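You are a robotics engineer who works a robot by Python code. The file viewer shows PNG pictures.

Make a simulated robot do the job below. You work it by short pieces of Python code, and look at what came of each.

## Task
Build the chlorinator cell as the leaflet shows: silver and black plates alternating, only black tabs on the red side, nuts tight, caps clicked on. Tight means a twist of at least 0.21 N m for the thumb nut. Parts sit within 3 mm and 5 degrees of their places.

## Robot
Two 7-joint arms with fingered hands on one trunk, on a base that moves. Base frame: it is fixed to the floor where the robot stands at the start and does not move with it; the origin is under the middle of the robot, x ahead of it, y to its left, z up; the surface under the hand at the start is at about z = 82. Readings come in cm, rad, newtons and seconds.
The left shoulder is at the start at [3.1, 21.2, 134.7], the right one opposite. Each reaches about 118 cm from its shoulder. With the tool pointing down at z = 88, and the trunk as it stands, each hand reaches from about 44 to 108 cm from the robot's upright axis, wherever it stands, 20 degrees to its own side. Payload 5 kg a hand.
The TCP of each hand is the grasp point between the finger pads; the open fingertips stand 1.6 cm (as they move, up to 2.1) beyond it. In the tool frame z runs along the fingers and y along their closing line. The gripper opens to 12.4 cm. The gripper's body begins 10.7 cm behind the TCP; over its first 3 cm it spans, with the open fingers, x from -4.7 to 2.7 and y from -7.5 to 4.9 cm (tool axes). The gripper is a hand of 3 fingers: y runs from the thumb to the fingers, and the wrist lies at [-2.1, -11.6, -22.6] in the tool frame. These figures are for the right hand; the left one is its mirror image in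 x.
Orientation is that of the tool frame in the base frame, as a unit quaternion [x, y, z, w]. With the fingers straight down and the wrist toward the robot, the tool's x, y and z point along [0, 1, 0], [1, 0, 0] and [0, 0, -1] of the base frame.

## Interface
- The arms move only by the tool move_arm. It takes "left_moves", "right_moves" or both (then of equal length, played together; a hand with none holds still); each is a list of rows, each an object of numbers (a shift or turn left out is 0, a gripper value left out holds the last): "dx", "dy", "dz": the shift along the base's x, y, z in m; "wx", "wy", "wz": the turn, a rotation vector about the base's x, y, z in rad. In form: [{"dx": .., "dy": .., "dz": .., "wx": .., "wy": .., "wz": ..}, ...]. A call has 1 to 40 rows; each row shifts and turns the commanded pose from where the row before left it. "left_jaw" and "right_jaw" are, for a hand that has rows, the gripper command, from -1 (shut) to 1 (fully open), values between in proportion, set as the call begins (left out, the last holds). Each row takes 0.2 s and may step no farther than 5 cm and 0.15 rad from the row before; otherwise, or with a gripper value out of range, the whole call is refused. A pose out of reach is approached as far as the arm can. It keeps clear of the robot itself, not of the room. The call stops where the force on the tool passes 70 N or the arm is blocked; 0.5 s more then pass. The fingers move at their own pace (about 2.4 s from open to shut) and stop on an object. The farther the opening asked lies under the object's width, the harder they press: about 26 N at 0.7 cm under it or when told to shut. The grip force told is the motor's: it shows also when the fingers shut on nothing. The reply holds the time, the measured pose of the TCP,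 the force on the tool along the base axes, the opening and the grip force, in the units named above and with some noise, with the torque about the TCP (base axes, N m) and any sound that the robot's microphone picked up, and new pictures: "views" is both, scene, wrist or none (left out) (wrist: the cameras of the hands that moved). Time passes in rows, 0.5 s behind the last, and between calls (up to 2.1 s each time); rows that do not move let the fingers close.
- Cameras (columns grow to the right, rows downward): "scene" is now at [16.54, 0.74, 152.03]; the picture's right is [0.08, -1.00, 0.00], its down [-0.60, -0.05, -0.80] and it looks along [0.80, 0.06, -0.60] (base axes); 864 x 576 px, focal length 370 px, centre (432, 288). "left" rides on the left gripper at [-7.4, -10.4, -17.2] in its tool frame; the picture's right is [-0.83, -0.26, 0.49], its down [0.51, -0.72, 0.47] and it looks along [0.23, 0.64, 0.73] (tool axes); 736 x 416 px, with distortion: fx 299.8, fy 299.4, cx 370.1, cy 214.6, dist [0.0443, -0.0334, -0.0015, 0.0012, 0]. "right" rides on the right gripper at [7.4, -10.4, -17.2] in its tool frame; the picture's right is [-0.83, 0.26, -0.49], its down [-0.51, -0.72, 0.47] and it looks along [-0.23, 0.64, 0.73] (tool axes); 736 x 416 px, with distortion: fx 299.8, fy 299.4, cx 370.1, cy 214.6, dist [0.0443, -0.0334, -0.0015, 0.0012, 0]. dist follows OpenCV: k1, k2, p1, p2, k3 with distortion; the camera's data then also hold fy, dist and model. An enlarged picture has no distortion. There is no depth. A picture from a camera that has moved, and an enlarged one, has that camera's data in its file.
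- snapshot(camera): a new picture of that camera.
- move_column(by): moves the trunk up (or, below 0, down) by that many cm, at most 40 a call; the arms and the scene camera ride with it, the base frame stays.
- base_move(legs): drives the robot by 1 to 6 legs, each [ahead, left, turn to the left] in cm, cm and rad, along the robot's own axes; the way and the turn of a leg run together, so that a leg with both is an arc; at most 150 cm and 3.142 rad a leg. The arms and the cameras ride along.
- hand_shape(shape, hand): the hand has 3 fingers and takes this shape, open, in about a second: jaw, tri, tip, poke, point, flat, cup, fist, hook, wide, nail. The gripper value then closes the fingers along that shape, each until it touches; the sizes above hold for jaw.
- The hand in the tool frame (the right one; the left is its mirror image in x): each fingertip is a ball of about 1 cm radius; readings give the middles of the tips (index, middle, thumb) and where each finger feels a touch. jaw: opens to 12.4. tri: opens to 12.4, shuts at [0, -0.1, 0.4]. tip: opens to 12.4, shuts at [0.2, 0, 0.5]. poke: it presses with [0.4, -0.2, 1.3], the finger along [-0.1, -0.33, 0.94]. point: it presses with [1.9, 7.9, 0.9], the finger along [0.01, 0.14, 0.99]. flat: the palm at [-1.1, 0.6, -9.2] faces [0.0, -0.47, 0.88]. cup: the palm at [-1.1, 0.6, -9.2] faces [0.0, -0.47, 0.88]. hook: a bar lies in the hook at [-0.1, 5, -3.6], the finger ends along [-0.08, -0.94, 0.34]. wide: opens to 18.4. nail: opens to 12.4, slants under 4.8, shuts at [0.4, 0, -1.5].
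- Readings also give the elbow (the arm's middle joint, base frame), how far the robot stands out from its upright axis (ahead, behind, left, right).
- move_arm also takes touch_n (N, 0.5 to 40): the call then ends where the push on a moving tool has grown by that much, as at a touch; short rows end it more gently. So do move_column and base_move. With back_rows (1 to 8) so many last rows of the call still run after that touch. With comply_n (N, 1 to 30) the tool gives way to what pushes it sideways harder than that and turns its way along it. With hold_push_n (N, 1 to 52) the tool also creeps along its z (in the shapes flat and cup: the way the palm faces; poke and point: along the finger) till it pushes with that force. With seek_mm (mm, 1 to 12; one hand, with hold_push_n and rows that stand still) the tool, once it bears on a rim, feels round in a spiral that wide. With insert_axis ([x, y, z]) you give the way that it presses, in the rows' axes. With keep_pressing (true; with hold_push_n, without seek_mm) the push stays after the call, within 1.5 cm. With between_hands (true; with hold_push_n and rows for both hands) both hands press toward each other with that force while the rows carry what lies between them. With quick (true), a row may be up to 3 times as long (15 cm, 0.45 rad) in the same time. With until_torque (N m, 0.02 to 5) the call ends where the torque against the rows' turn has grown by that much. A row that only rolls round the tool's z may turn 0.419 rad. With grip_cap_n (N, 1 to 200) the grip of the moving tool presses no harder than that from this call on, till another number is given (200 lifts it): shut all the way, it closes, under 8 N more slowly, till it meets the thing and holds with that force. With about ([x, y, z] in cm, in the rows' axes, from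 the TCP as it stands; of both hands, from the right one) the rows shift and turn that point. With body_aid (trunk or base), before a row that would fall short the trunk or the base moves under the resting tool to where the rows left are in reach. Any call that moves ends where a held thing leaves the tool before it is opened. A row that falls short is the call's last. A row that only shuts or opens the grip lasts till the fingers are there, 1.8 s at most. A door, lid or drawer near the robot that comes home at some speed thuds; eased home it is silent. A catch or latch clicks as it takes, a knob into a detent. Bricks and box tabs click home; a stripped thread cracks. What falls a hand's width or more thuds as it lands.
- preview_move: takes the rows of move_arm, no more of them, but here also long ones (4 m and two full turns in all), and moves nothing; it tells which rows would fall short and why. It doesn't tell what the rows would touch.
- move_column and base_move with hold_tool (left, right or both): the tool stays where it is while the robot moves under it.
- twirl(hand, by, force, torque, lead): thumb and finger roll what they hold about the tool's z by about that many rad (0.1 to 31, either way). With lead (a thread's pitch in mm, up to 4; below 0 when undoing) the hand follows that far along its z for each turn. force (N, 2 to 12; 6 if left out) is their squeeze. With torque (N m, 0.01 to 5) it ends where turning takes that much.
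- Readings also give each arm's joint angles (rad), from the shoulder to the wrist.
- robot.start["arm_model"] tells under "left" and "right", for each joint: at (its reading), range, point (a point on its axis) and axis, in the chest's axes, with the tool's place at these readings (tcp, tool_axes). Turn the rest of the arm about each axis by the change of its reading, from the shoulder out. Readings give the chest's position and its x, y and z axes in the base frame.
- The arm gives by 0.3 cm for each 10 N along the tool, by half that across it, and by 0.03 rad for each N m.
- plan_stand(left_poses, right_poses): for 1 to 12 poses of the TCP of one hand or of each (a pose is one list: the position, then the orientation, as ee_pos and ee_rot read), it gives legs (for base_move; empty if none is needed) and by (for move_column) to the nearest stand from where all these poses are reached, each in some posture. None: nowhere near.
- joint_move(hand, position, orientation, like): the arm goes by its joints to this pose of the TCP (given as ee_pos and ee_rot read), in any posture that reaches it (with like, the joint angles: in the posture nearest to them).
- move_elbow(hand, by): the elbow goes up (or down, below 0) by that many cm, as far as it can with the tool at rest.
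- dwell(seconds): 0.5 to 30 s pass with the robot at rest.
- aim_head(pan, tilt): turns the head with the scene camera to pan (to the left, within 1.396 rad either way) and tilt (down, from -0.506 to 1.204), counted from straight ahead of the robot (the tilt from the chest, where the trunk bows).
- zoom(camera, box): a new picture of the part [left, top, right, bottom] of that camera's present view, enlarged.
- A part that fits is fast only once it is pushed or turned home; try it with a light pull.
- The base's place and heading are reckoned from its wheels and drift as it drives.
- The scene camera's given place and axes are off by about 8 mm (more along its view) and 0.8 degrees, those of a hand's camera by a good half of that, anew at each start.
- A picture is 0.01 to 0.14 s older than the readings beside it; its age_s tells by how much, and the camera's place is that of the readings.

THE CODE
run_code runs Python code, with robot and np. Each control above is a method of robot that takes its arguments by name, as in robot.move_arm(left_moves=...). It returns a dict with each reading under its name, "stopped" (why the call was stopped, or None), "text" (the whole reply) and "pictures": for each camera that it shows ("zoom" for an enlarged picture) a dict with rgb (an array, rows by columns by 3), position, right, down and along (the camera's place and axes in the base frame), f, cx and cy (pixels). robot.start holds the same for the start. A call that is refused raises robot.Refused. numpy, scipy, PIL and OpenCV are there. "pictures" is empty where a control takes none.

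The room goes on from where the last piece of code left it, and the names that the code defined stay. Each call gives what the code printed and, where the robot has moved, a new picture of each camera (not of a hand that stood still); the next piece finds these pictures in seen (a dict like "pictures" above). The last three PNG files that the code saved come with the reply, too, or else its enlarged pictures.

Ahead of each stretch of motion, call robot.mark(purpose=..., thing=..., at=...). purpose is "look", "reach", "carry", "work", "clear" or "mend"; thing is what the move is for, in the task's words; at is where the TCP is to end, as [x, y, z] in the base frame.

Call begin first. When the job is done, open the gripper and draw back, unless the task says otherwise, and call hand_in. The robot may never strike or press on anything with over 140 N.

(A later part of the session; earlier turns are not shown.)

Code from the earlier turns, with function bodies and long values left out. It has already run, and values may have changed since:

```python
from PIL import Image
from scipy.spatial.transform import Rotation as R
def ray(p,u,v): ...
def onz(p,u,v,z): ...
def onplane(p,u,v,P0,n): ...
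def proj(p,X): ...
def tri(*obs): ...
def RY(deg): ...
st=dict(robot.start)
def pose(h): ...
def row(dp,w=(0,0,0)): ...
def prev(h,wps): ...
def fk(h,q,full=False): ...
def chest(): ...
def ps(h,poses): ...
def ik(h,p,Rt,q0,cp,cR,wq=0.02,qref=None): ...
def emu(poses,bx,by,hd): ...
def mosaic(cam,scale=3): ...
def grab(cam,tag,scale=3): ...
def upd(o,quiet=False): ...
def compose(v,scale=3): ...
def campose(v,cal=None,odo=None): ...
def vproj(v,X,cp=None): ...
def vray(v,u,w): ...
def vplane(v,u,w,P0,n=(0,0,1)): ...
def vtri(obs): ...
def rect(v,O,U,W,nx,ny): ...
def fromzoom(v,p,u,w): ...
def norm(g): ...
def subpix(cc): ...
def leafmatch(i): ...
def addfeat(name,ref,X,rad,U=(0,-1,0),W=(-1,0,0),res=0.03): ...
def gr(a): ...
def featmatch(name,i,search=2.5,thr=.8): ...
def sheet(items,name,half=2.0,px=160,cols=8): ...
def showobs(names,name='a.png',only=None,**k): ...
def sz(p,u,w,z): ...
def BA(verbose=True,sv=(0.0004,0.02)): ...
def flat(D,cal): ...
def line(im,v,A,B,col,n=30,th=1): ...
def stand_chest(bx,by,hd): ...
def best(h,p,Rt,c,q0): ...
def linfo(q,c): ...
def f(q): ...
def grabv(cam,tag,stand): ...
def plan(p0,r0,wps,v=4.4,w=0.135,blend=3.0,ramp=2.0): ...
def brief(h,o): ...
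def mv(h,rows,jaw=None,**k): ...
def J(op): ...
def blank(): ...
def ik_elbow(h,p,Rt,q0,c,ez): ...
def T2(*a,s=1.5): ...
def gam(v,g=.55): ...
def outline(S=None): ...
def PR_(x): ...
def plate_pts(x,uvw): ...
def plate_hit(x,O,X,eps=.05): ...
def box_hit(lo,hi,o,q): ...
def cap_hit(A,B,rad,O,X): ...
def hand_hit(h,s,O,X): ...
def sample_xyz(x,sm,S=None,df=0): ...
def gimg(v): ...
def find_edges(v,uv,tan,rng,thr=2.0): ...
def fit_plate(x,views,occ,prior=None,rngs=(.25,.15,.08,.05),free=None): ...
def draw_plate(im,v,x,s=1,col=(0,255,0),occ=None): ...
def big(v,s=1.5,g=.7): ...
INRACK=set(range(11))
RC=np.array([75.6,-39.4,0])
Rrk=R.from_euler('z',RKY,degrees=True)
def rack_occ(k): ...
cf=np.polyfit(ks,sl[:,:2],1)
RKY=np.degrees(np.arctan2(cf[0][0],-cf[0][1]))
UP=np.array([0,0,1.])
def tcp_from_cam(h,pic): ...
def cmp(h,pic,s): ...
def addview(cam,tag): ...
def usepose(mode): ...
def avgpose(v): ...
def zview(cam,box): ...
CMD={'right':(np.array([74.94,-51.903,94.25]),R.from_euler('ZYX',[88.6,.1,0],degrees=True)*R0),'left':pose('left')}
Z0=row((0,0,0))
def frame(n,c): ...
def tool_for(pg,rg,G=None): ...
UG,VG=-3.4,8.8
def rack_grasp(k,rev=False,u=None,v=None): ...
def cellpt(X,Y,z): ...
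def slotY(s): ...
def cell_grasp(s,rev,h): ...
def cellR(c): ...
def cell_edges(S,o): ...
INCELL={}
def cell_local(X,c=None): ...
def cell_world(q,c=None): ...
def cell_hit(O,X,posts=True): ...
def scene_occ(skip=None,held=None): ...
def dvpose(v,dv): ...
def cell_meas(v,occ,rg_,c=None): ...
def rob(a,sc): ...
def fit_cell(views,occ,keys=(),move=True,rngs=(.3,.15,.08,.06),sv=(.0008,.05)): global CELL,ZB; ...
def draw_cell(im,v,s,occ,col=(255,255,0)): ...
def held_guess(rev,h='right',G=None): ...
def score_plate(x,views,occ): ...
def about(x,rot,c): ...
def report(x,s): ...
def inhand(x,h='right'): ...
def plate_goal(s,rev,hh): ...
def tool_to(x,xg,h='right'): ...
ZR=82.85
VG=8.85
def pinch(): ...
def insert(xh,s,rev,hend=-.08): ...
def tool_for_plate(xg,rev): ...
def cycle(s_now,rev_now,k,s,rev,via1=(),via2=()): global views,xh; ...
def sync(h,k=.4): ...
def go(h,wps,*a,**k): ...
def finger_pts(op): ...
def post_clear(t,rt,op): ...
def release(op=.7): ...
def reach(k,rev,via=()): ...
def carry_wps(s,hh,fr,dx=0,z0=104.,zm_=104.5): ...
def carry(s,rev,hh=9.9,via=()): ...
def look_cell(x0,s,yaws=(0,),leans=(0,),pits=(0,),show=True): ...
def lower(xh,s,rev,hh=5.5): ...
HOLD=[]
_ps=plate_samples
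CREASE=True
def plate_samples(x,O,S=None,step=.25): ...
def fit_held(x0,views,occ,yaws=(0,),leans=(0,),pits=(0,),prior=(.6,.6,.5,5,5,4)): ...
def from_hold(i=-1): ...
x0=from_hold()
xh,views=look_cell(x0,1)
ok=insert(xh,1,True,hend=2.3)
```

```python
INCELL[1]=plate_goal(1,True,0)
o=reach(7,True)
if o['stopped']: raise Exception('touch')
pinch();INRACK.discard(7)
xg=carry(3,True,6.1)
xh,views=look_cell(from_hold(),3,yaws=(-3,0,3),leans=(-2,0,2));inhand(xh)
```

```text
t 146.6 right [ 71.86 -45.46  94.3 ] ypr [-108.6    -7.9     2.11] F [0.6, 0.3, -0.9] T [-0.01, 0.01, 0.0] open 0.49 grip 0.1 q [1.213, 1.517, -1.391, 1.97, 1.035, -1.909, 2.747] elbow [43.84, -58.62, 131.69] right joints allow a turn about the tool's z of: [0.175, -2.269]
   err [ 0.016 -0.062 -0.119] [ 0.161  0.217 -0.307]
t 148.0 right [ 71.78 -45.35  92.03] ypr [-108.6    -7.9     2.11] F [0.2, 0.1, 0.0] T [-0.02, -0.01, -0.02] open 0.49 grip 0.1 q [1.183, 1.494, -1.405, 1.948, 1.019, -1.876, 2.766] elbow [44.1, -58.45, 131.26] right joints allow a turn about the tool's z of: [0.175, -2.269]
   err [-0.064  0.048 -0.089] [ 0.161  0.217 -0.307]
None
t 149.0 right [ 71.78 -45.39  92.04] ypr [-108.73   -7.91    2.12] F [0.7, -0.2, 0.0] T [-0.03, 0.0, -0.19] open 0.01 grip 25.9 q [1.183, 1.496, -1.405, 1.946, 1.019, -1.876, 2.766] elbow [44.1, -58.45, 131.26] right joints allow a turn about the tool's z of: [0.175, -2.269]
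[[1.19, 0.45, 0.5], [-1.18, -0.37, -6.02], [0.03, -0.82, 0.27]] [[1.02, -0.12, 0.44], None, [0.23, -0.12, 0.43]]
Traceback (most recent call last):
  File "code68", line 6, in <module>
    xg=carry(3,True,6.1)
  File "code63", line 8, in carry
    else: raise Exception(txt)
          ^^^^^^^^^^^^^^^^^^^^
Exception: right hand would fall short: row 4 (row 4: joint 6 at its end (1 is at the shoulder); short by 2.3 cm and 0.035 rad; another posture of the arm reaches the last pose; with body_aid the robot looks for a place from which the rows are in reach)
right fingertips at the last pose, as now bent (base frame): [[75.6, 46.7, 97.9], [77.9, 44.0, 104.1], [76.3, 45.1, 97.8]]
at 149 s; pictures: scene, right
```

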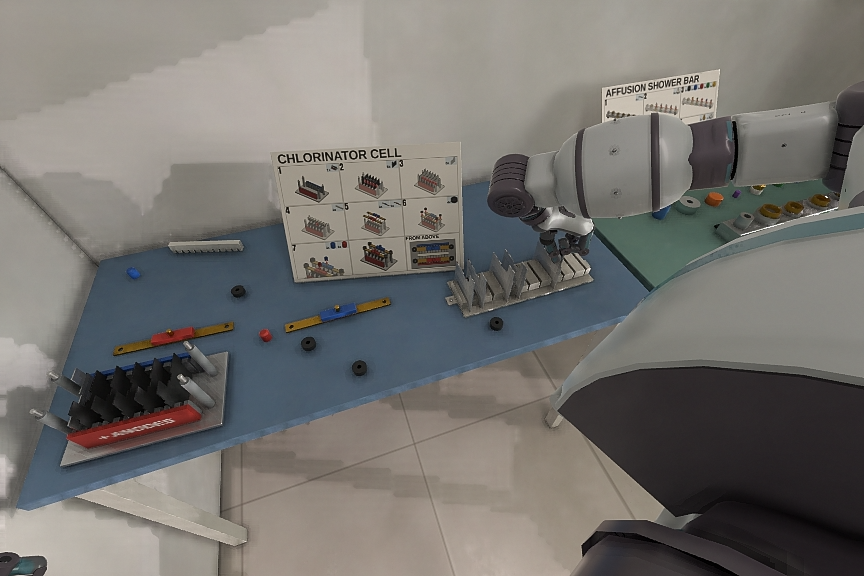

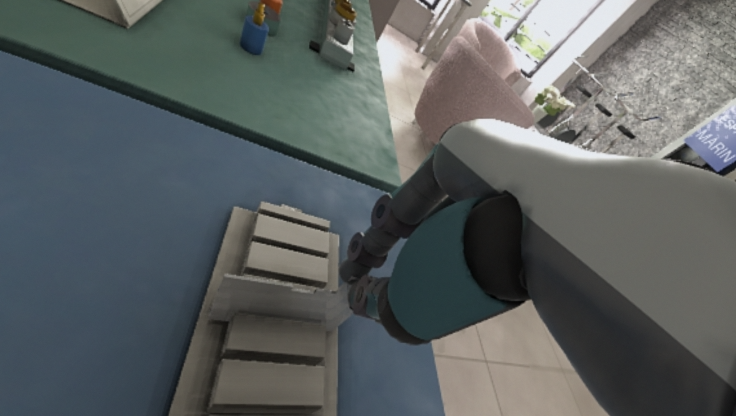

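```python
INRACK.add(7)
robot.mark(purpose='mend',thing='silver plate',at=CMD['right'][0].tolist())
o=mv('right',[Z0],jaw=J(.8));print(st['right_fingertips'],o.get('right_touch'))
za=zview('right',[200,220,440,400]);zb=zview('scene',[500,215,610,305])
x0=np.r_[7*cf[0]+cf[1]+[.08,-.05],ZR,RKY,0,0];occ=lambda v,O,X: hand_hit('right',v['st'],O,X)|box_hit((-3.6,-17.2,82),(3.6,17.2,85.05),Rrk.inv().apply(O-RC),Rrk.inv().apply(X-RC))|(X[:,2]<83.15)
res=fit_held(x0,[za,zb],occ,leans=(-2.5,0,2.5));x=res[0][1];print(x0,res[0])
p,r=pose('right');print([PR_(x).inv().apply(p+r.apply(t)-x[:3]) for t in st['right_fingertips']])
for v,nm in((zb,'b.png'),(za,'a.png')):
    im=big(v,1.2);draw_plate(im,v,x,1.2,occ=occ);Image.fromarray(im).save(nm)
```

```text
t 150.5 right [ 71.97 -45.46  91.97] ypr [-108.26   -7.9     2.2 ] F [-0.6, -0.9, 0.0] T [0.0, 0.01, -0.02] open 0.94 grip 0.2 q [1.183, 1.497, -1.403, 1.95, 1.014, -1.874, 2.761] elbow [44.16, -58.66, 131.14] right joints allow a turn about the tool's z of: [0.175, -2.269]
[[0.41, 1.36, 0.6], [-1.22, -0.36, -5.8], [-0.02, -1.38, 0.25]] None
[ 75.402 -45.616  82.85   -1.74    0.      0.   ] ((np.int64(178), 237), array([ 75.487, -45.755,  82.689,  -0.123,  -0.212,  -0.16 ]), [(110, 0.023), (94, 0.004)])
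[array([-3.526, -1.237,  8.895]), array([-4.489,  1.77 , 14.946]), array([-3.088,  1.524,  8.858])]
at 151 s; pictures: scene, right, b.png, a.png
```

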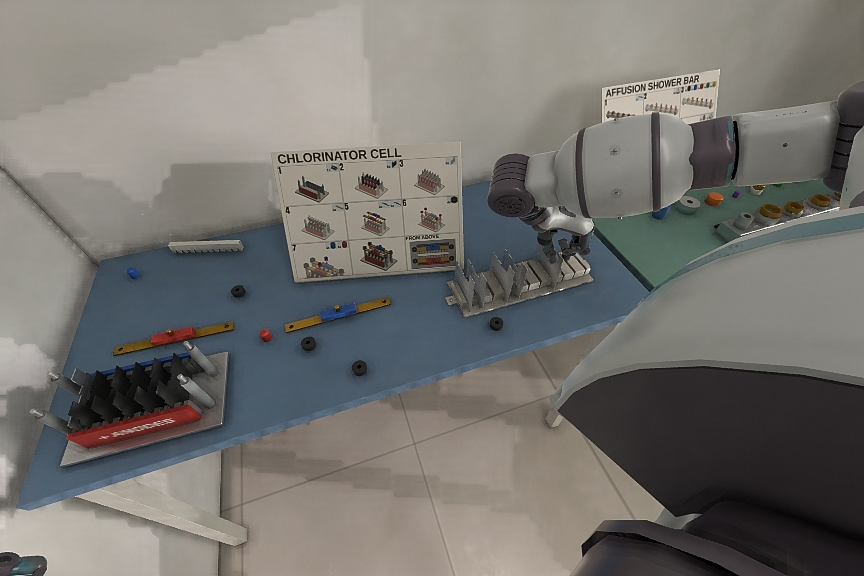

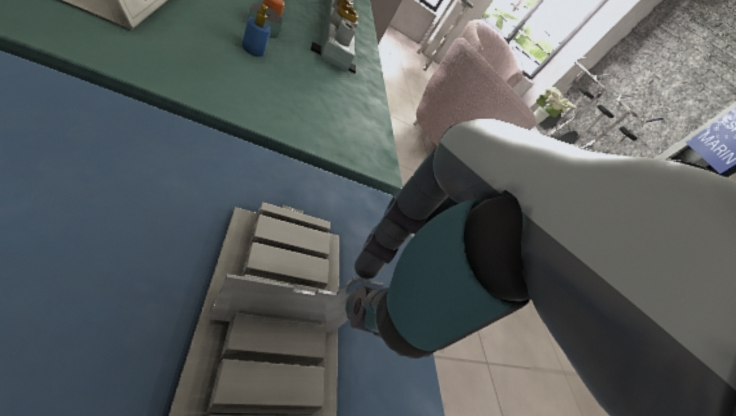

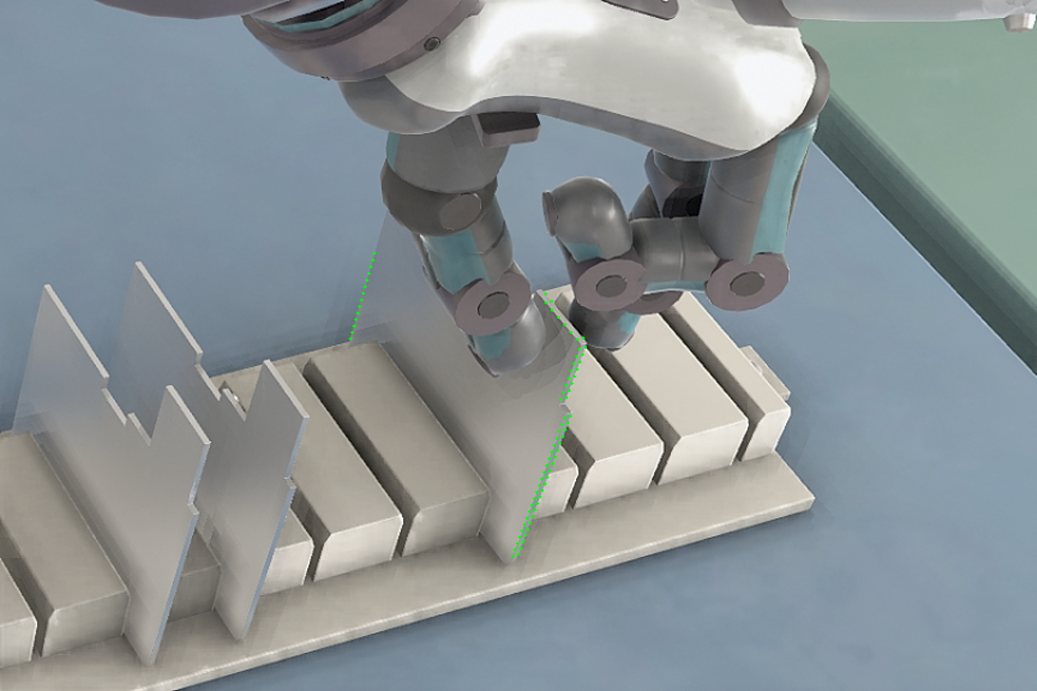

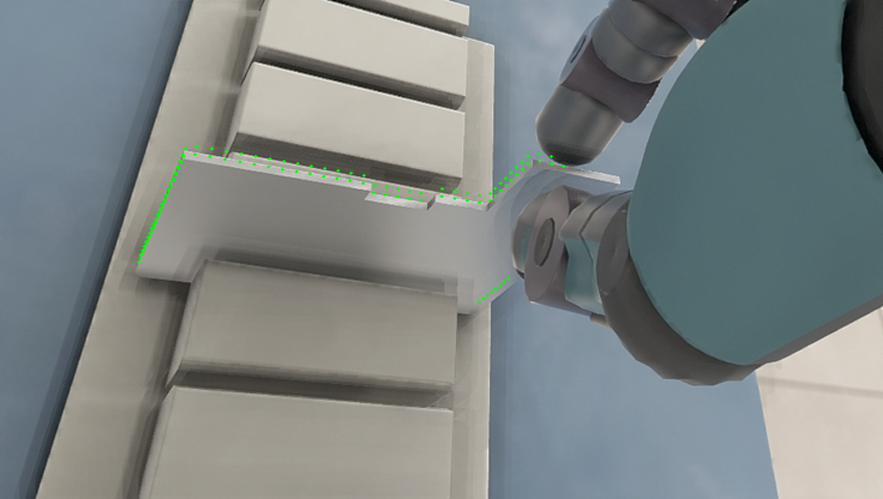

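```python
GF=frame((.18,.975,.125),(.17,0.,.43))
g,rg=rack_grasp(7,True)
go('right',[(g,rg)],v=.5,w=.06,ramp=0)
def pinch():
    o=mv('right',[Z0],jaw=-1);print(st['right_fingertips'],o.get('right_touch'));t=np.array(st['right_fingertips'])
    assert t[0,0]-t[2,0]<.7 and abs(o['right_torque'][2])<.12,'pinch slid'
pinch()
def carry_wps(s,hh,fr,dx=0,z0=103.5,zm_=104.,early=0):
    p,r=CMD['right'];xg=plate_goal(s,True,hh);t,rt=tool_for_plate(xg,True)
    rv=(rt*r.inv()).as_rotvec()
    if rv[2]<0: rv=rv*(1-2*np.pi/np.linalg.norm(rv))
    wps=[(p+UP*3,r,0),(np.r_[p[:2],z0],R.from_rotvec(rv*early)*r,2.5)]
    for a,b in fr: wps.append((np.r_[p[:2]+(t[:2]-p[:2])*a+[dx*np.sin(np.pi*a),0],zm_+(106.5-zm_)*a],R.from_rotvec(rv*b)*r,4))
    return wps+[(np.r_[t[:2],106.5],rt,2.5),(t,rt)],xg
for early in(0,.05,.12):
    wps,_=carry_wps(3,6.1,[(.35,.55),(.7,.9)],3,early=early);rows=plan(*CMD['right'],wps);print(early,len(rows),robot.preview_move(right_moves=rows[:40])['text'].split('\n')[0][:170])
```

```text
t 151.3 right [ 71.79 -45.42  92.03] ypr [-102.28   -7.12    1.35] F [0.6, 0.2, 0.9] T [0.01, 0.0, -0.02] open 0.9 grip 0.0 q [1.175, 1.518, -1.407, 1.979, 0.969, -1.831, 2.679] elbow [43.39, -58.98, 131.96] right joints allow a turn about the tool's z of: [0.349, -2.269]
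   err [-0.049  0.003 -0.093] [-0.064 -0.02   0.003]
t 152.2 right [ 71.81 -45.41  92.  ] ypr [-102.4    -7.24    1.36] F [0.9, 0.4, 0.6] T [-0.03, 0.02, -0.02] open 0.0 grip 26.3 q [1.175, 1.518, -1.407, 1.979, 0.969, -1.831, 2.681] elbow [43.39, -58.98, 131.96] right joints allow a turn about the tool's z of: [0.349, -2.269]
[[0.42, 0.73, 0.5], [-1.36, -0.38, -5.9], [-0.02, -0.95, 0.33]] [[0.21, -0.01, 0.43], None, [0.18, -0.07, 0.35]]
0 33 every row is in reach
0.05 32 every row is in reach
0.12 31 every row is in reach
at 152 s; pictures: scene, right
```

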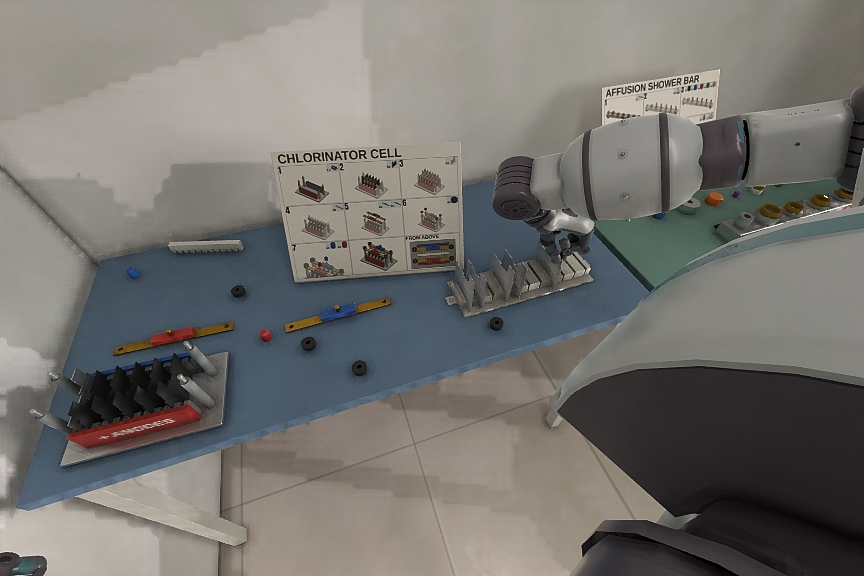

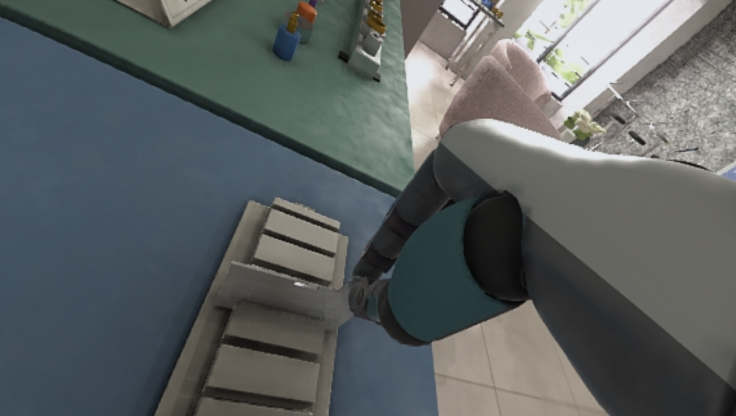

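```python
EARLY=[.08]
def carry(s,rev,hh=6.1,via=()):
    for early in EARLY:
      for fr,dx in(([(.35,.55),(.7,.9)],3),([(.25,.5),(.6,.9)],4),([(.12,.4),(.4,.85)],4),([(.2,.5),(.5,.9)],7)):
        wps,xg=carry_wps(s,hh,fr,dx,early=early);rows=plan(*CMD['right'],wps)
        if len(rows)>39: continue
        txt=robot.preview_move(right_moves=rows)['text']
        if 'every row' in txt: break
      if 'every row' in txt: break
    else: raise Exception(txt)
    robot.mark(purpose='carry',thing='silver plate',at=wps[-1][0].tolist())
    o=go('right',wps,hold=1);print(fr,st['right_fingertips'],o.get('right_touch'))
    if o['stopped']: raise Exception(o['stopped'])
    return xg
INRACK.discard(7)
xg=carry(3,True,6.1)
xh,views=look_cell(from_hold(),3,yaws=(-3,0,3),leans=(-2,0,2));inhand(xh)
```

```text
t 159.1 right [76.58 45.88 98.25] ypr [68.78 -7.77  5.9 ] F [0.4, 0.1, -0.8] T [0.02, -0.01, 0.0] open 0.0 grip 26.0 q [1.513, 0.346, -1.485, 1.491, 1.115, -0.759, 0.389] elbow [68.3, -12.96, 121.35] right joints allow a turn about the tool's z of: [2.967, -2.094]
   err [ 0.136  0.033 -0.13 ] [0.063 0.081 0.207]
[(0.35, 0.55), (0.7, 0.9)] [[0.41, 0.64, 0.5], [-1.18, -0.36, -7.08], [-0.03, -0.85, 0.31]] [[0.16, 0.03, 0.43], None, [0.17, -0.07, 0.45]]
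  cell reg [(387, 0.015), (64, 0.005), (325, 0.006)] [array([ 0.03,  0.05,  0.01, -0.02,  0.02, -0.06]), array([ 0.01, -0.  ,  0.03, -0.01,  0.05, -0.04]), array([-0.02, -0.  ,  0.01,  0.03,  0.  ,  0.  ])]
   ((np.int64(366), 488), array([ 72.9  ,  46.489,  89.358, 173.48 ,  -1.442,  -0.96 ]), [(171, 0.013), (95, 0.007), (164, 0.006)])
   tab end bottom [5.001 0.011 5.894] top [ 5.111 -0.168 12.86 ]
   far end bottom [-4.932  0.357  6.06 ] top [-4.821  0.178 13.027]
  in hand: normal [-0.241 -0.961 -0.131] up [ 0.08   0.115 -0.99 ] pinch uv [-3.391 -0.134  8.543]
at 159 s; pictures: scene, right, a.png
```

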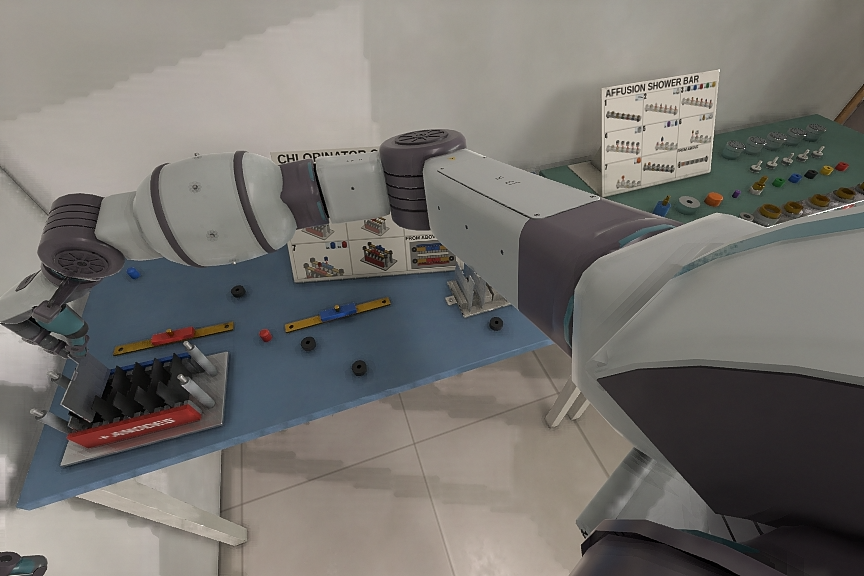

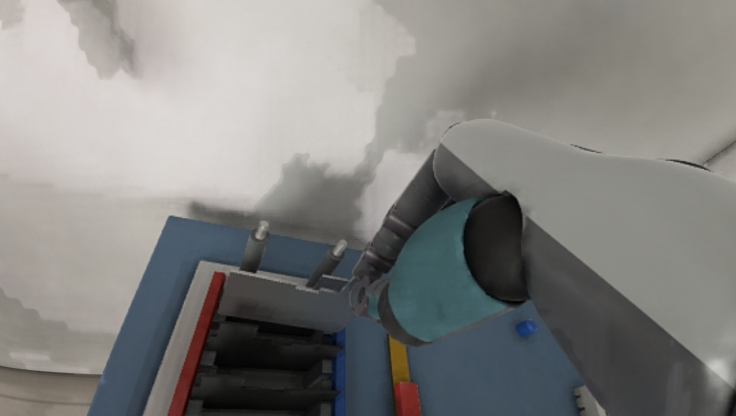

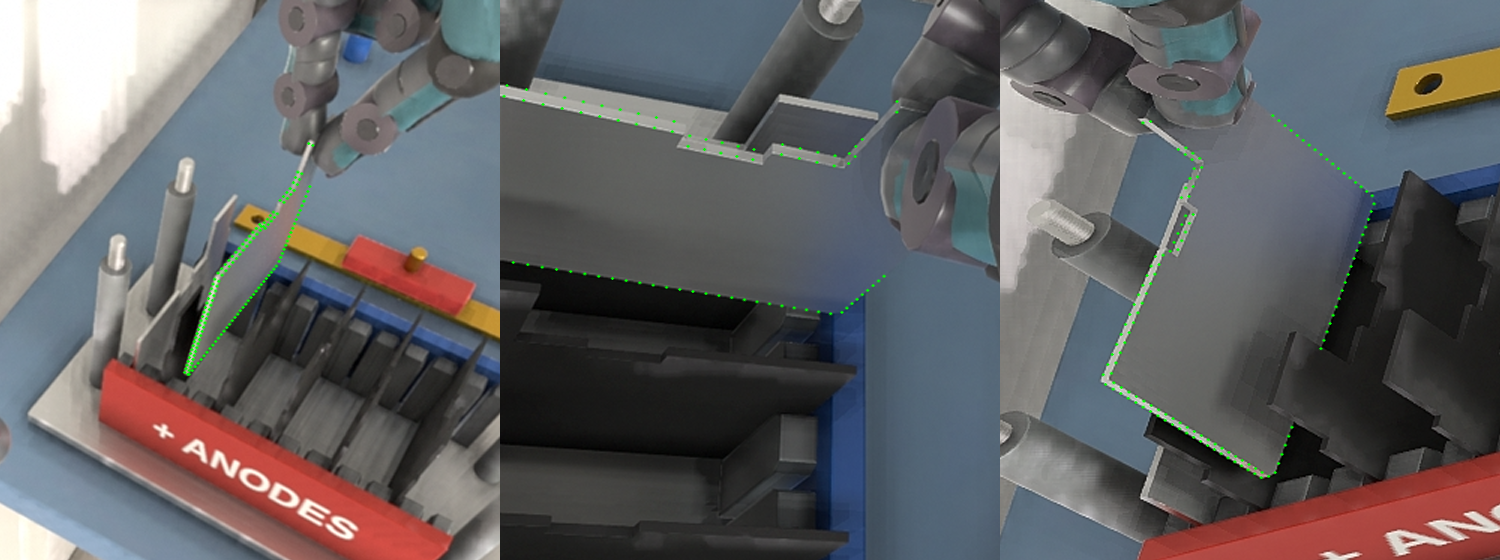

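```python
def cycle(s_now,k,s):
    global xh,views
    assert insert(xh,s_now,True),'not seated'
    INCELL[s_now]=plate_goal(s_now,True,0)
    release(.75);o=reach(k,True)
    if o['stopped']: raise Exception('touch')
    pinch();INRACK.discard(k)
    xg=carry(s,True)
    xh,views=look_cell(from_hold(),s,yaws=(-3,0,3),leans=(-2,0,2));inhand(xh)
EARLY=[.08,.14,.2]
cycle(3,0,5)
```

```text
t 162.1 right [76.54 45.91 92.32] ypr [70.79 -6.89  4.66] F [-0.9, 0.8, -0.6] T [0.01, -0.01, -0.03] open 0.0 grip 26.3 q [1.461, 0.319, -1.52, 1.424, 1.105, -0.702, 0.321] elbow [67.61, -11.77, 119.02] right joints allow a turn about the tool's z of: [3.142, -1.745]
  err [ 0.121 -0.154  0.064] height -0.01632308207405231 [[0.19, 0.11, 0.4], None, [0.09, -0.09, 0.4]]
  cell reg [(386, 0.013), (10, 0.002), (322, 0.006)] [array([ 0.03,  0.06,  0.  , -0.03,  0.01, -0.07]), array([ 0.  ,  0.  , -0.  ,  0.01, -0.  ,  0.01]), array([-0.02,  0.  ,  0.01,  0.03,  0.01, -0.  ])]
   ((np.int64(125), 221), array([ 73.089,  46.389,  83.041, 174.261,  -0.073,   0.062]), [(78, 0.03), (45, 0.01), (43, 0.019)])
   tab end bottom [ 5.2   -0.007 -0.334] top [ 5.192 -0.016  6.636]
   far end bottom [-4.738  0.207 -0.345] top [-4.746  0.198  6.625]
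Traceback (most recent call last):
  File "code72", line 12, in <module>
    cycle(3,0,5)
    ~~~~~^^^^^^^
  File "code72", line 4, in cycle
    assert insert(xh,s_now,True),'not seated'
           ~~~~~~^^^^^^^^^^^^^^^
AssertionError: not seated
at 162 s; pictures: scene, right, a.png
```

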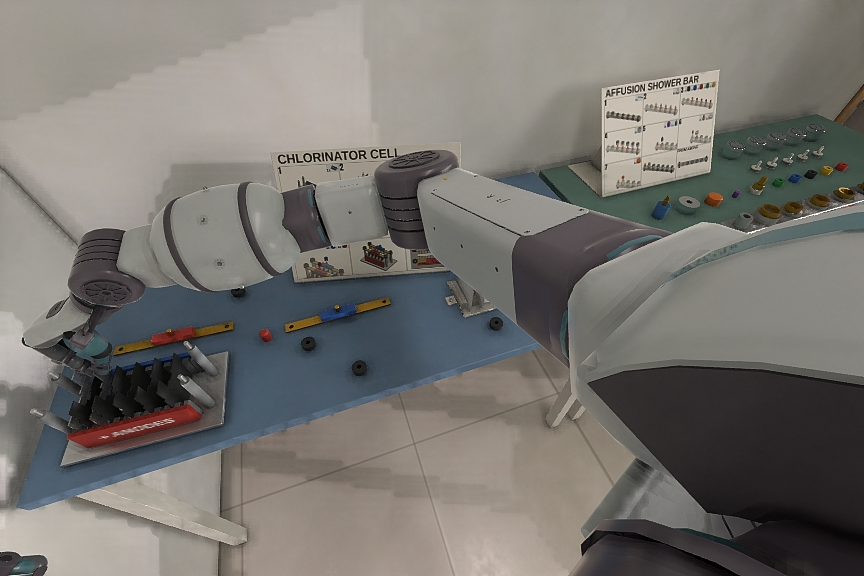

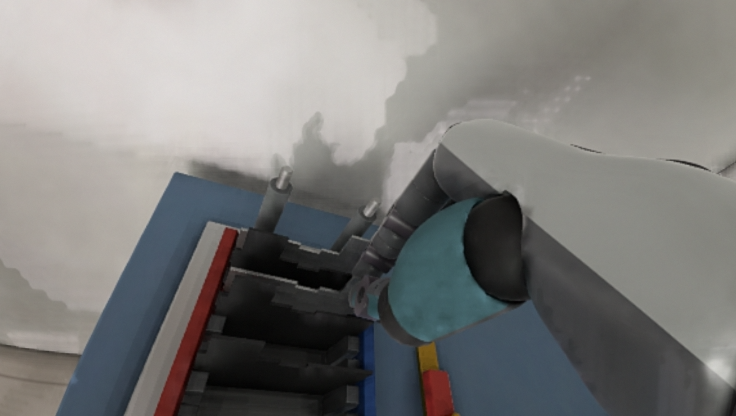

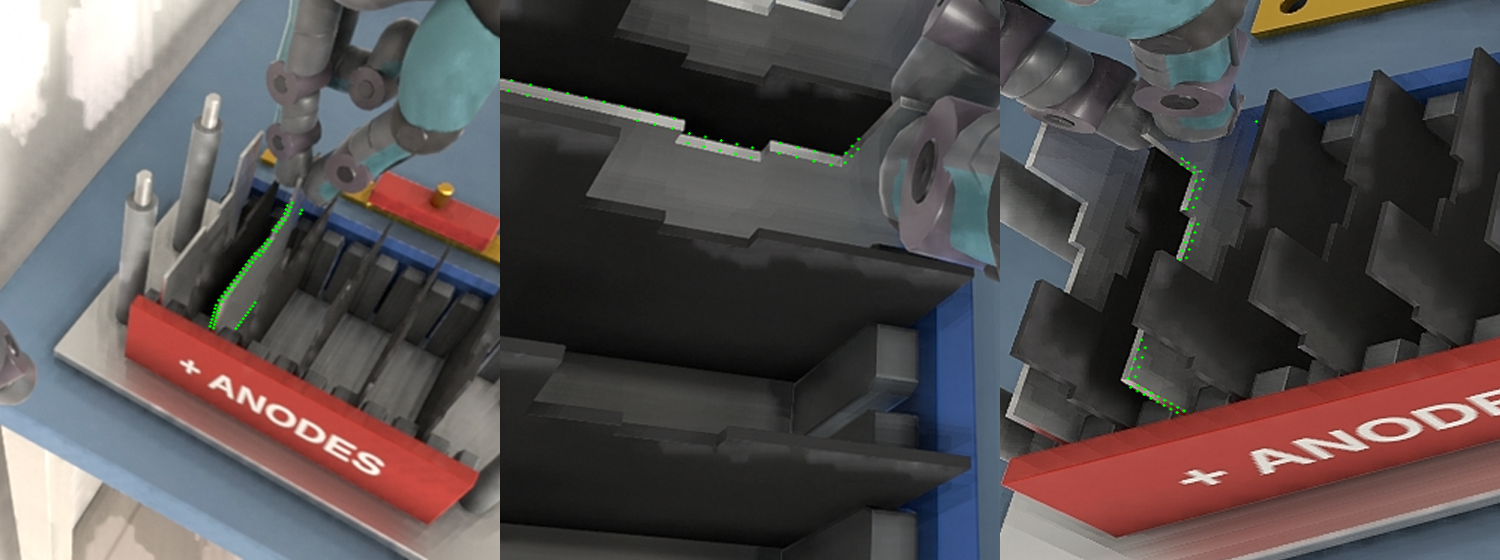

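```python
_ins=insert
def insert(xh,s,rev,hend=-.08):
    _ins(xh,s,rev,hend);q=cell_local(from_hold()[:3])-[0,slotY(s),0];print('  by the hand',q)
    return abs(q[2]-max(hend,0))<.3 and abs(q[1])<.35
def nxt(s_now,k,s):
    global xh,views
    INCELL[s_now]=plate_goal(s_now,True,0)
    release(.75);o=reach(k,True)
    if o['stopped']: raise Exception('touch')
    pinch();INRACK.discard(k)
    xg=carry(s,True)
    xh,views=look_cell(from_hold(),s,yaws=(-3,0,3),leans=(-2,0,2));inhand(xh)
nxt(3,0,5)
```

```text
t 163.4 right [76.64 45.97 92.37] ypr [70.79 -6.89  4.66] F [0.0, 0.3, -0.3] T [0.0, 0.0, 0.03] open 0.83 grip 0.1 q [1.461, 0.319, -1.52, 1.426, 1.103, -0.703, 0.321] elbow [67.76, -12.11, 119.04] right joints allow a turn about the tool's z of: [3.142, -1.745]
t 171.1 right [ 72.47 -23.71  94.53] ypr [-102.28   -7.01    1.33] F [-0.3, 0.0, -0.3] T [-0.03, 0.03, -0.01] open 0.46 grip 0.1 q [0.56, -0.192, 0.403, 2.033, -1.243, -2.002, 1.094] elbow [36.49, -2.2, 90.99] right joints allow a turn about the tool's z of: [0.873, -5.934]
   err [-0.026  0.09   0.107] [ 0.049 -0.033  0.003]
t 172.6 right [ 72.55 -23.72  92.19] ypr [-102.28   -7.01    1.33] F [-0.3, -0.2, 0.6] T [0.02, 0.0, -0.01] open 0.46 grip 0.1 q [0.524, -0.176, 0.389, 2.007, -1.197, -2.002, 1.152] elbow [35.14, -3.47, 90.3] right joints allow a turn about the tool's z of: [1.047, -5.934]
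   err [0.054 0.08  0.067] [ 0.049 -0.033  0.003]
None
t 173.4 right [ 72.55 -23.73  92.23] ypr [-102.28   -7.01    1.33] F [0.3, 0.6, 0.2] T [0.01, 0.07, -0.02] open 0.0 grip 25.9 q [0.525, -0.176, 0.389, 2.007, -1.197, -2.004, 1.152] elbow [35.39, -3.56, 90.55] right joints allow a turn about the tool's z of: [1.047, -5.934]
[[0.46, 0.48, 0.52], [-1.18, -0.48, -5.94], [-0.03, -0.96, 0.4]] [[0.39, -0.13, 0.47], None, [0.21, -0.18, 0.37]]
t 179.8 right [75.96 42.77 98.24] ypr [69.42 -7.28  5.53] F [-0.5, -0.5, -0.6] T [0.05, -0.04, 0.0] open 0.0 grip 25.9 q [1.04, 0.199, -0.792, 1.567, 0.806, -1.21, 0.028] elbow [58.24, -10.03, 103.58] right joints allow a turn about the tool's z of: [1.745, -2.967]
   err [-0.225  0.041 -0.159] [-0.039  0.157  0.056]
[(0.35, 0.55), (0.7, 0.9)] [[0.46, 0.72, 0.55], [-1.16, -0.34, -7.13], [-0.11, -0.74, 0.36]] [[0.3, 0.19, 0.48], None, [0.14, -0.04, 0.45]]
  cell reg [(387, 0.016), (21, 0.002), (328, 0.006)] [array([ 0.03,  0.04,  0.01, -0.02,  0.01, -0.05]), array([ 0.  ,  0.02, -0.01,  0.06, -0.  ,  0.03]), array([-0.01, -0.01,  0.01,  0.01,  0.  , -0.  ])]
   ((np.int64(349), 499), array([ 72.276,  43.008,  89.218, 176.568,   0.435,  -1.543]), [(168, 0.018), (68, 0.035), (158, 0.005)])
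   tab end bottom [ 4.654 -0.042  5.703] top [ 4.84   0.014 12.67 ]
   far end bottom [-5.281 -0.226  5.971] top [-5.095 -0.17  12.938]
  in hand: normal [-0.281 -0.947 -0.156] up [ 0.072  0.142 -0.987] pinch uv [-3.273 -0.029  8.705]
at 180 s; pictures: scene, right, a.png
```

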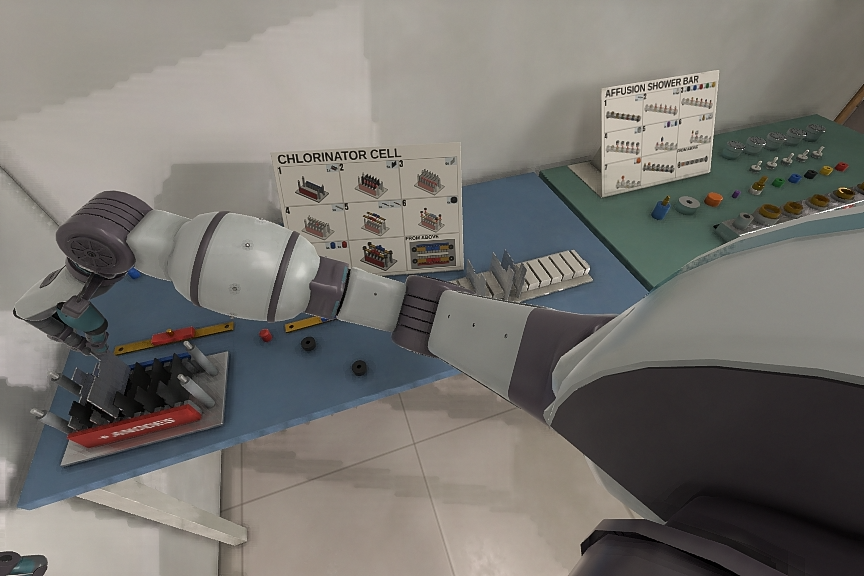

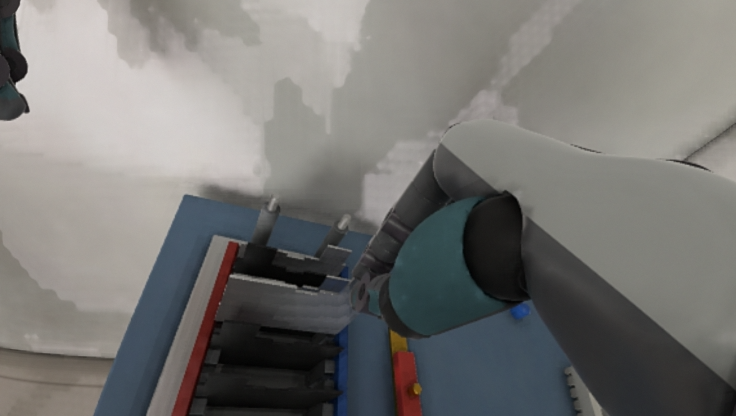

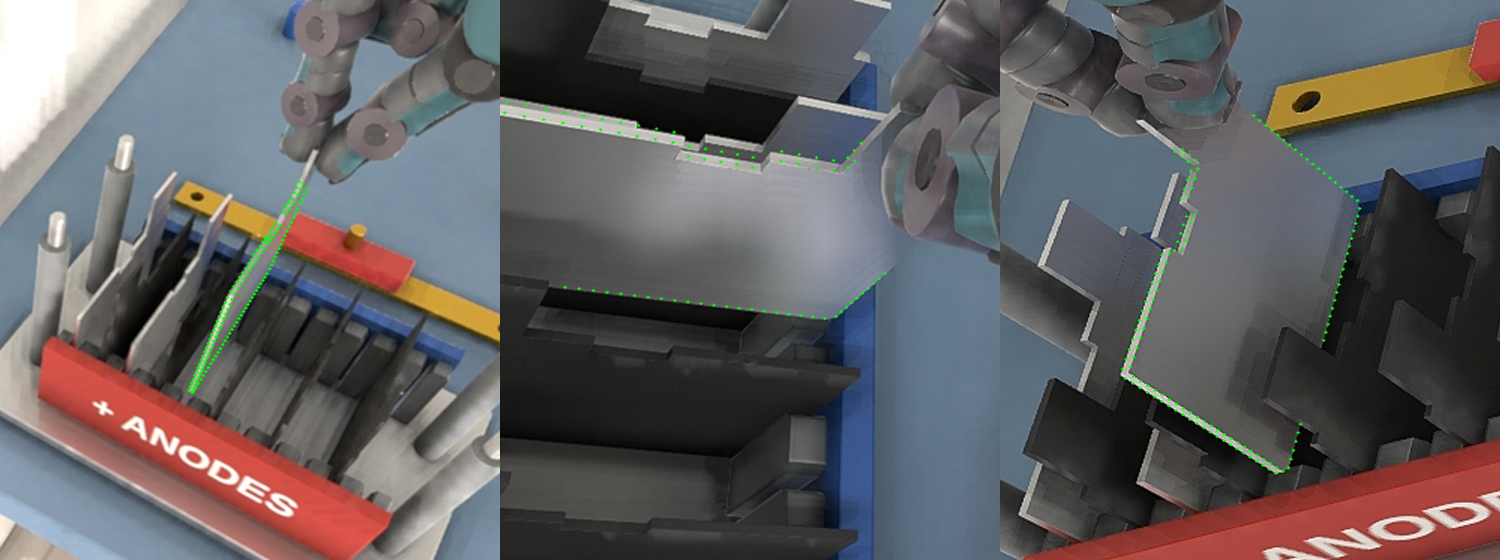

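```python
assert insert(xh,5,True)
nxt(5,1,7)
```

```text
t 182.9 right [76.2  42.64 92.57] ypr [68.67 -8.24  4.01] F [-1.5, 0.7, -0.8] T [0.06, 0.0, -0.01] open 0.0 grip 25.9 q [0.974, 0.206, -0.815, 1.538, 0.745, -1.11, 0.003] elbow [56.42, -11.37, 101.3] right joints allow a turn about the tool's z of: [2.094, -2.967]
  err [ 0.171 -0.121  0.151] height 0.07098130755157683 [[0.17, 0.22, 0.51], None, [0.21, -0.05, 0.63]]
  cell reg [(381, 0.016), (10, 0.003), (321, 0.006)] [array([ 0.01,  0.05,  0.01, -0.01,  0.02, -0.06]), array([-0., -0., -0., -0.,  0., -0.]), array([-0.01, -0.01,  0.  ,  0.01,  0.  ,  0.  ])]
   ((np.int64(131), 259), array([ 72.597,  43.113,  83.553, 175.315,  -0.57 ,  -0.288]), [(98, 0.019), (27, 0.002), (50, 0.005)])
   tab end bottom [ 4.968 -0.021  0.147] top [ 5.003 -0.09   7.117]
   far end bottom [-4.972  0.01   0.197] top [-4.937 -0.059  7.167]
  by the hand [ 0.207 -0.108  0.061]
t 184.4 right [76.19 42.53 92.44] ypr [68.67 -8.24  4.01] F [-0.5, 0.1, 0.5] T [0.04, 0.0, 0.02] open 0.84 grip 0.0 q [0.974, 0.206, -0.817, 1.538, 0.744, -1.11, 0.005] elbow [56.42, -11.37, 101.3] right joints allow a turn about the tool's z of: [2.094, -2.967]
t 190.4 right [ 72.59 -27.01  94.51] ypr [-102.18   -6.99    1.56] F [-0.3, 0.0, 0.3] T [-0.01, 0.05, 0.04] open 0.87 grip 0.1 q [0.548, -0.136, 0.428, 2.04, -1.19, -2.005, 1.073] elbow [37.12, -5.16, 90.51] right joints allow a turn about the tool's z of: [2.443, -5.934]
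   err [ 0.188 -0.121  0.087] [ 0.025 -0.253  0.132]
t 191.9 right [ 72.32 -26.95  92.3 ] ypr [-102.05   -7.11    1.44] F [0.0, 0.3, -0.3] T [-0.01, 0.01, -0.02] open 0.87 grip 0.1 q [0.508, -0.126, 0.414, 2.023, -1.145, -2.004, 1.131] elbow [36.0, -6.01, 89.81] right joints allow a turn about the tool's z of: [2.443, -5.934]
   err [-0.082 -0.061  0.177] [-0.07  -0.119  0.25 ]
None
t 192.8 right [ 72.32 -26.94  92.27] ypr [-102.04   -7.12    1.33] F [1.2, 0.2, -0.2] T [-0.02, 0.02, -0.01] open 0.02 grip 25.9 q [0.508, -0.126, 0.415, 2.023, -1.145, -2.004, 1.131] elbow [35.49, -5.91, 89.7] right joints allow a turn about the tool's z of: [2.443, -5.934]
[[0.35, 0.54, 0.57], [-1.21, -0.45, -5.82], [0.06, -0.96, 0.34]] [[0.29, 0.04, 0.45], None, [0.16, -0.23, 0.41]]
t 199.2 right [76.02 39.33 98.44] ypr [69.38 -7.46  4.51] F [-0.7, 0.5, -0.7] T [0.02, -0.03, 0.0] open 0.02 grip 26.2 q [0.969, 0.216, -0.709, 1.648, 0.77, -1.269, -0.014] elbow [56.48, -12.04, 101.46] right joints allow a turn about the tool's z of: [1.92, -2.967]
   err [ 0.13  -0.228 -0.032] [-0.162 -0.265  0.021]
[(0.35, 0.55), (0.7, 0.9)] [[0.48, 0.56, 0.55], [-1.21, -0.36, -7.08], [0.06, -0.88, 0.32]] [[0.32, 0.02, 0.4], None, [0.19, -0.19, 0.37]]
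  cell reg [(383, 0.017), (21, 0.002), (319, 0.006)] [array([ 0.05,  0.04,  0.02, -0.03,  0.01, -0.07]), array([-0.  , -0.02,  0.01, -0.05,  0.  , -0.02]), array([-0.01, -0.  ,  0.01,  0.  ,  0.01, -0.01])]
   ((np.int64(393), 538), array([ 72.127,  39.601,  89.352, 175.624,   0.321,  -0.42 ]), [(191, 0.024), (90, 0.01), (173, 0.005)])
   tab end bottom [ 4.775 -0.332  5.934] top [ 4.826 -0.293 12.903]
   far end bottom [-5.165 -0.354  6.007] top [-5.114 -0.315 12.976]
  in hand: normal [-0.269 -0.951 -0.152] up [ 0.072  0.137 -0.988] pinch uv [-3.659 -0.087  8.704]
at 199 s; pictures: scene, right, a.png
```

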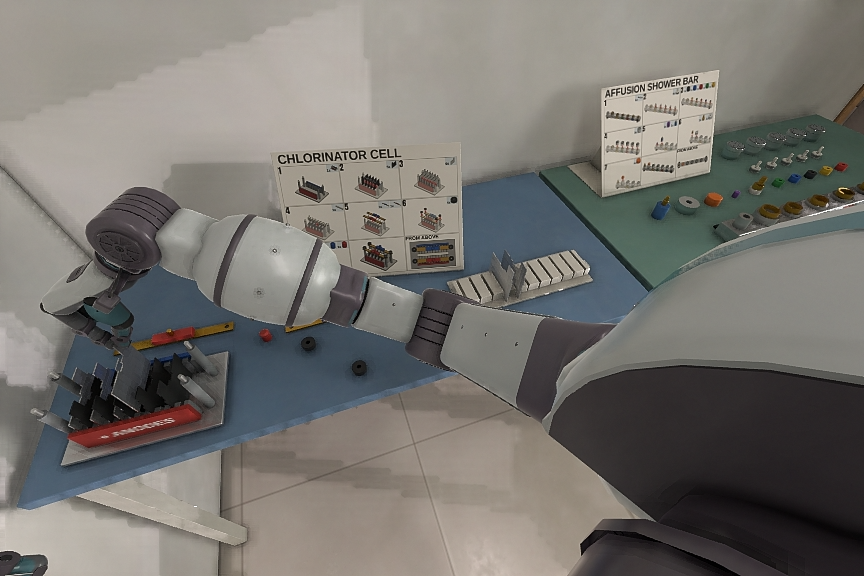

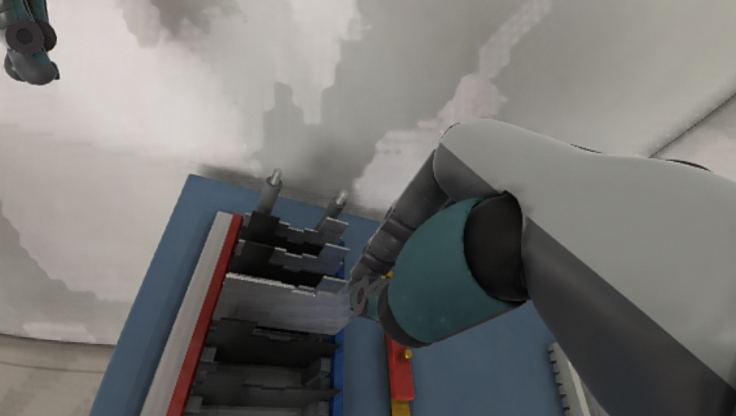

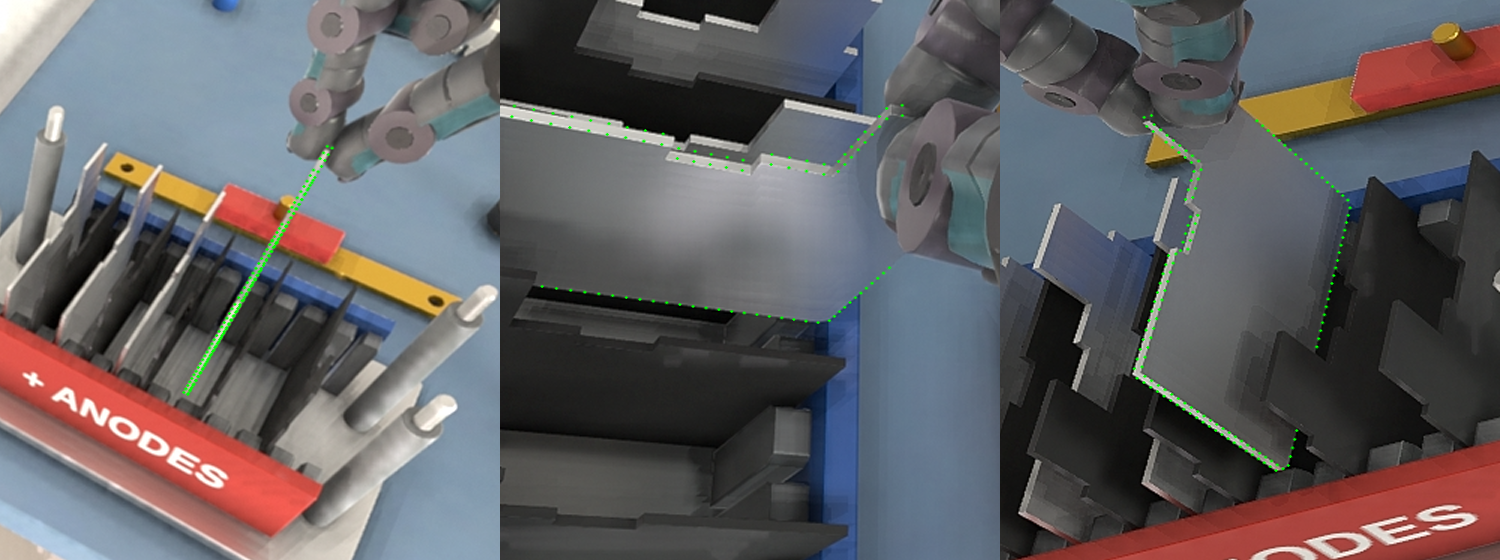

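```python
assert insert(xh,7,True)
nxt(7,3,9)
```

```text
t 202.6 right [76.08 39.68 92.54] ypr [69.38 -7.91  4.01] F [0.2, -0.2, 0.7] T [0.0, -0.02, 0.0] open 0.02 grip 25.8 q [0.909, 0.215, -0.731, 1.59, 0.74, -1.168, -0.065] elbow [54.53, -12.46, 99.66] right joints allow a turn about the tool's z of: [2.094, -2.967] stopped in row 13 (right hand): the force on the tool changed by as much as was asked; the commanded pose now lies on the row's line, as far along as the tool got
  err [-0.09   0.077  0.122] height 0.041847195034065976 [[0.28, -0.01, 0.36], None, [0.21, -0.2, 0.36]]
  cell reg [(382, 0.016), (8, 0.003), (322, 0.006)] [array([ 0.03,  0.06,  0.01, -0.03,  0.02, -0.08]), array([-0.  , -0.02,  0.01, -0.05,  0.  , -0.03]), array([-0.  , -0.  ,  0.01,  0.01,  0.  , -0.  ])]
   ((np.int64(152), 287), array([ 72.626,  40.019,  83.518, 175.893,  -0.519,   2.398]), [(121, 0.019), (31, 0.014), (67, 0.024)])
   tab end bottom [5.235 0.145 0.345] top [4.944 0.08  7.308]
   far end bottom [-4.696  0.08  -0.071] top [-4.987  0.015  6.892]
  by the hand [-0.068  0.062  0.03 ]
t 204.5 right [76.24 39.61 92.51] ypr [69.38 -7.91  4.01] F [-0.4, 1.0, 0.3] T [-0.02, -0.01, -0.03] open 1.0 grip 0.1 q [0.911, 0.215, -0.73, 1.588, 0.742, -1.166, -0.066] elbow [54.53, -12.46, 99.66] right joints allow a turn about the tool's z of: [2.094, -2.967]
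t 210.4 right [ 72.57 -32.96  94.26] ypr [-102.15   -7.5     1.03] F [-0.1, -0.5, -0.2] T [-0.02, 0.0, -0.03] open 1.03 grip 0.0 q [0.522, -0.033, 0.483, 2.037, -1.087, -2.011, 1.044] elbow [37.66, -10.25, 89.87] right joints allow a turn about the tool's z of: [2.443, -5.76]
   err [ 0.356  0.107 -0.163] [-0.37   0.364  0.094]
t 211.8 right [ 72.16 -33.27  92.16] ypr [-102.03   -6.91    1.19] F [0.0, 0.2, 1.4] T [-0.06, 0.03, 0.03] open 1.03 grip 0.0 q [0.482, -0.03, 0.485, 2.025, -1.038, -1.998, 1.096] elbow [36.47, -11.24, 89.02] right joints allow a turn about the tool's z of: [2.443, -5.76]
   err [-0.054 -0.203  0.037] [0.181 0.084 0.236]
None
t 212.9 right [ 72.16 -33.27  92.16] ypr [-102.03   -6.91    1.19] F [0.5, 0.8, 0.0] T [0.01, 0.0, 0.03] open 0.26 grip 25.7 q [0.482, -0.03, 0.485, 2.025, -1.038, -1.998, 1.096] elbow [36.47, -11.24, 89.02] right joints allow a turn about the tool's z of: [2.443, -5.76]
[[0.5, 0.65, 0.36], [-1.31, -0.53, -5.89], [-0.09, -0.94, 0.18]] [[0.21, -0.01, 0.27], None, [0.21, -0.23, 0.29]]
t 219.5 right [75.7  36.57 98.83] ypr [69.5  -7.73  4.32] F [0.1, 0.9, 0.5] T [-0.01, -0.05, -0.04] open 0.04 grip 26.5 q [0.902, 0.211, -0.614, 1.71, 0.75, -1.333, -0.073] elbow [54.52, -12.43, 99.39] right joints allow a turn about the tool's z of: [1.92, -3.142]
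   err [-0.003  0.14   0.286] [ 0.169 -0.059 -0.095]
[(0.35, 0.55), (0.7, 0.9)] [[0.5, 0.55, 0.45], [-1.34, -0.25, -7.15], [0.0, -0.78, 0.11]] [[0.3, 0.02, 0.39], None, [0.22, -0.14, 0.23]]
  cell reg [(385, 0.018), (51, 0.011), (316, 0.006)] [array([ 0.05,  0.04,  0.  , -0.03, -0.  , -0.06]), array([-0.01, -0.03, -0.  , -0.02,  0.03, -0.03]), array([-0.  , -0.01,  0.01,  0.  ,  0.  , -0.  ])]
   ((np.int64(382), 519), array([ 72.035,  36.928,  89.761, 175.194,  -0.346,  -0.005]), [(177, 0.015), (88, 0.02), (164, 0.007)])
   tab end bottom [4.893 0.159 6.379] top [ 4.894  0.116 13.349]
   far end bottom [-5.047  0.211  6.38 ] top [-5.046  0.169 13.35 ]
  in hand: normal [-0.26  -0.955 -0.144] up [ 0.073  0.129 -0.989] pinch uv [-3.502 -0.111  8.657]
at 220 s; pictures: scene, right, a.png
```

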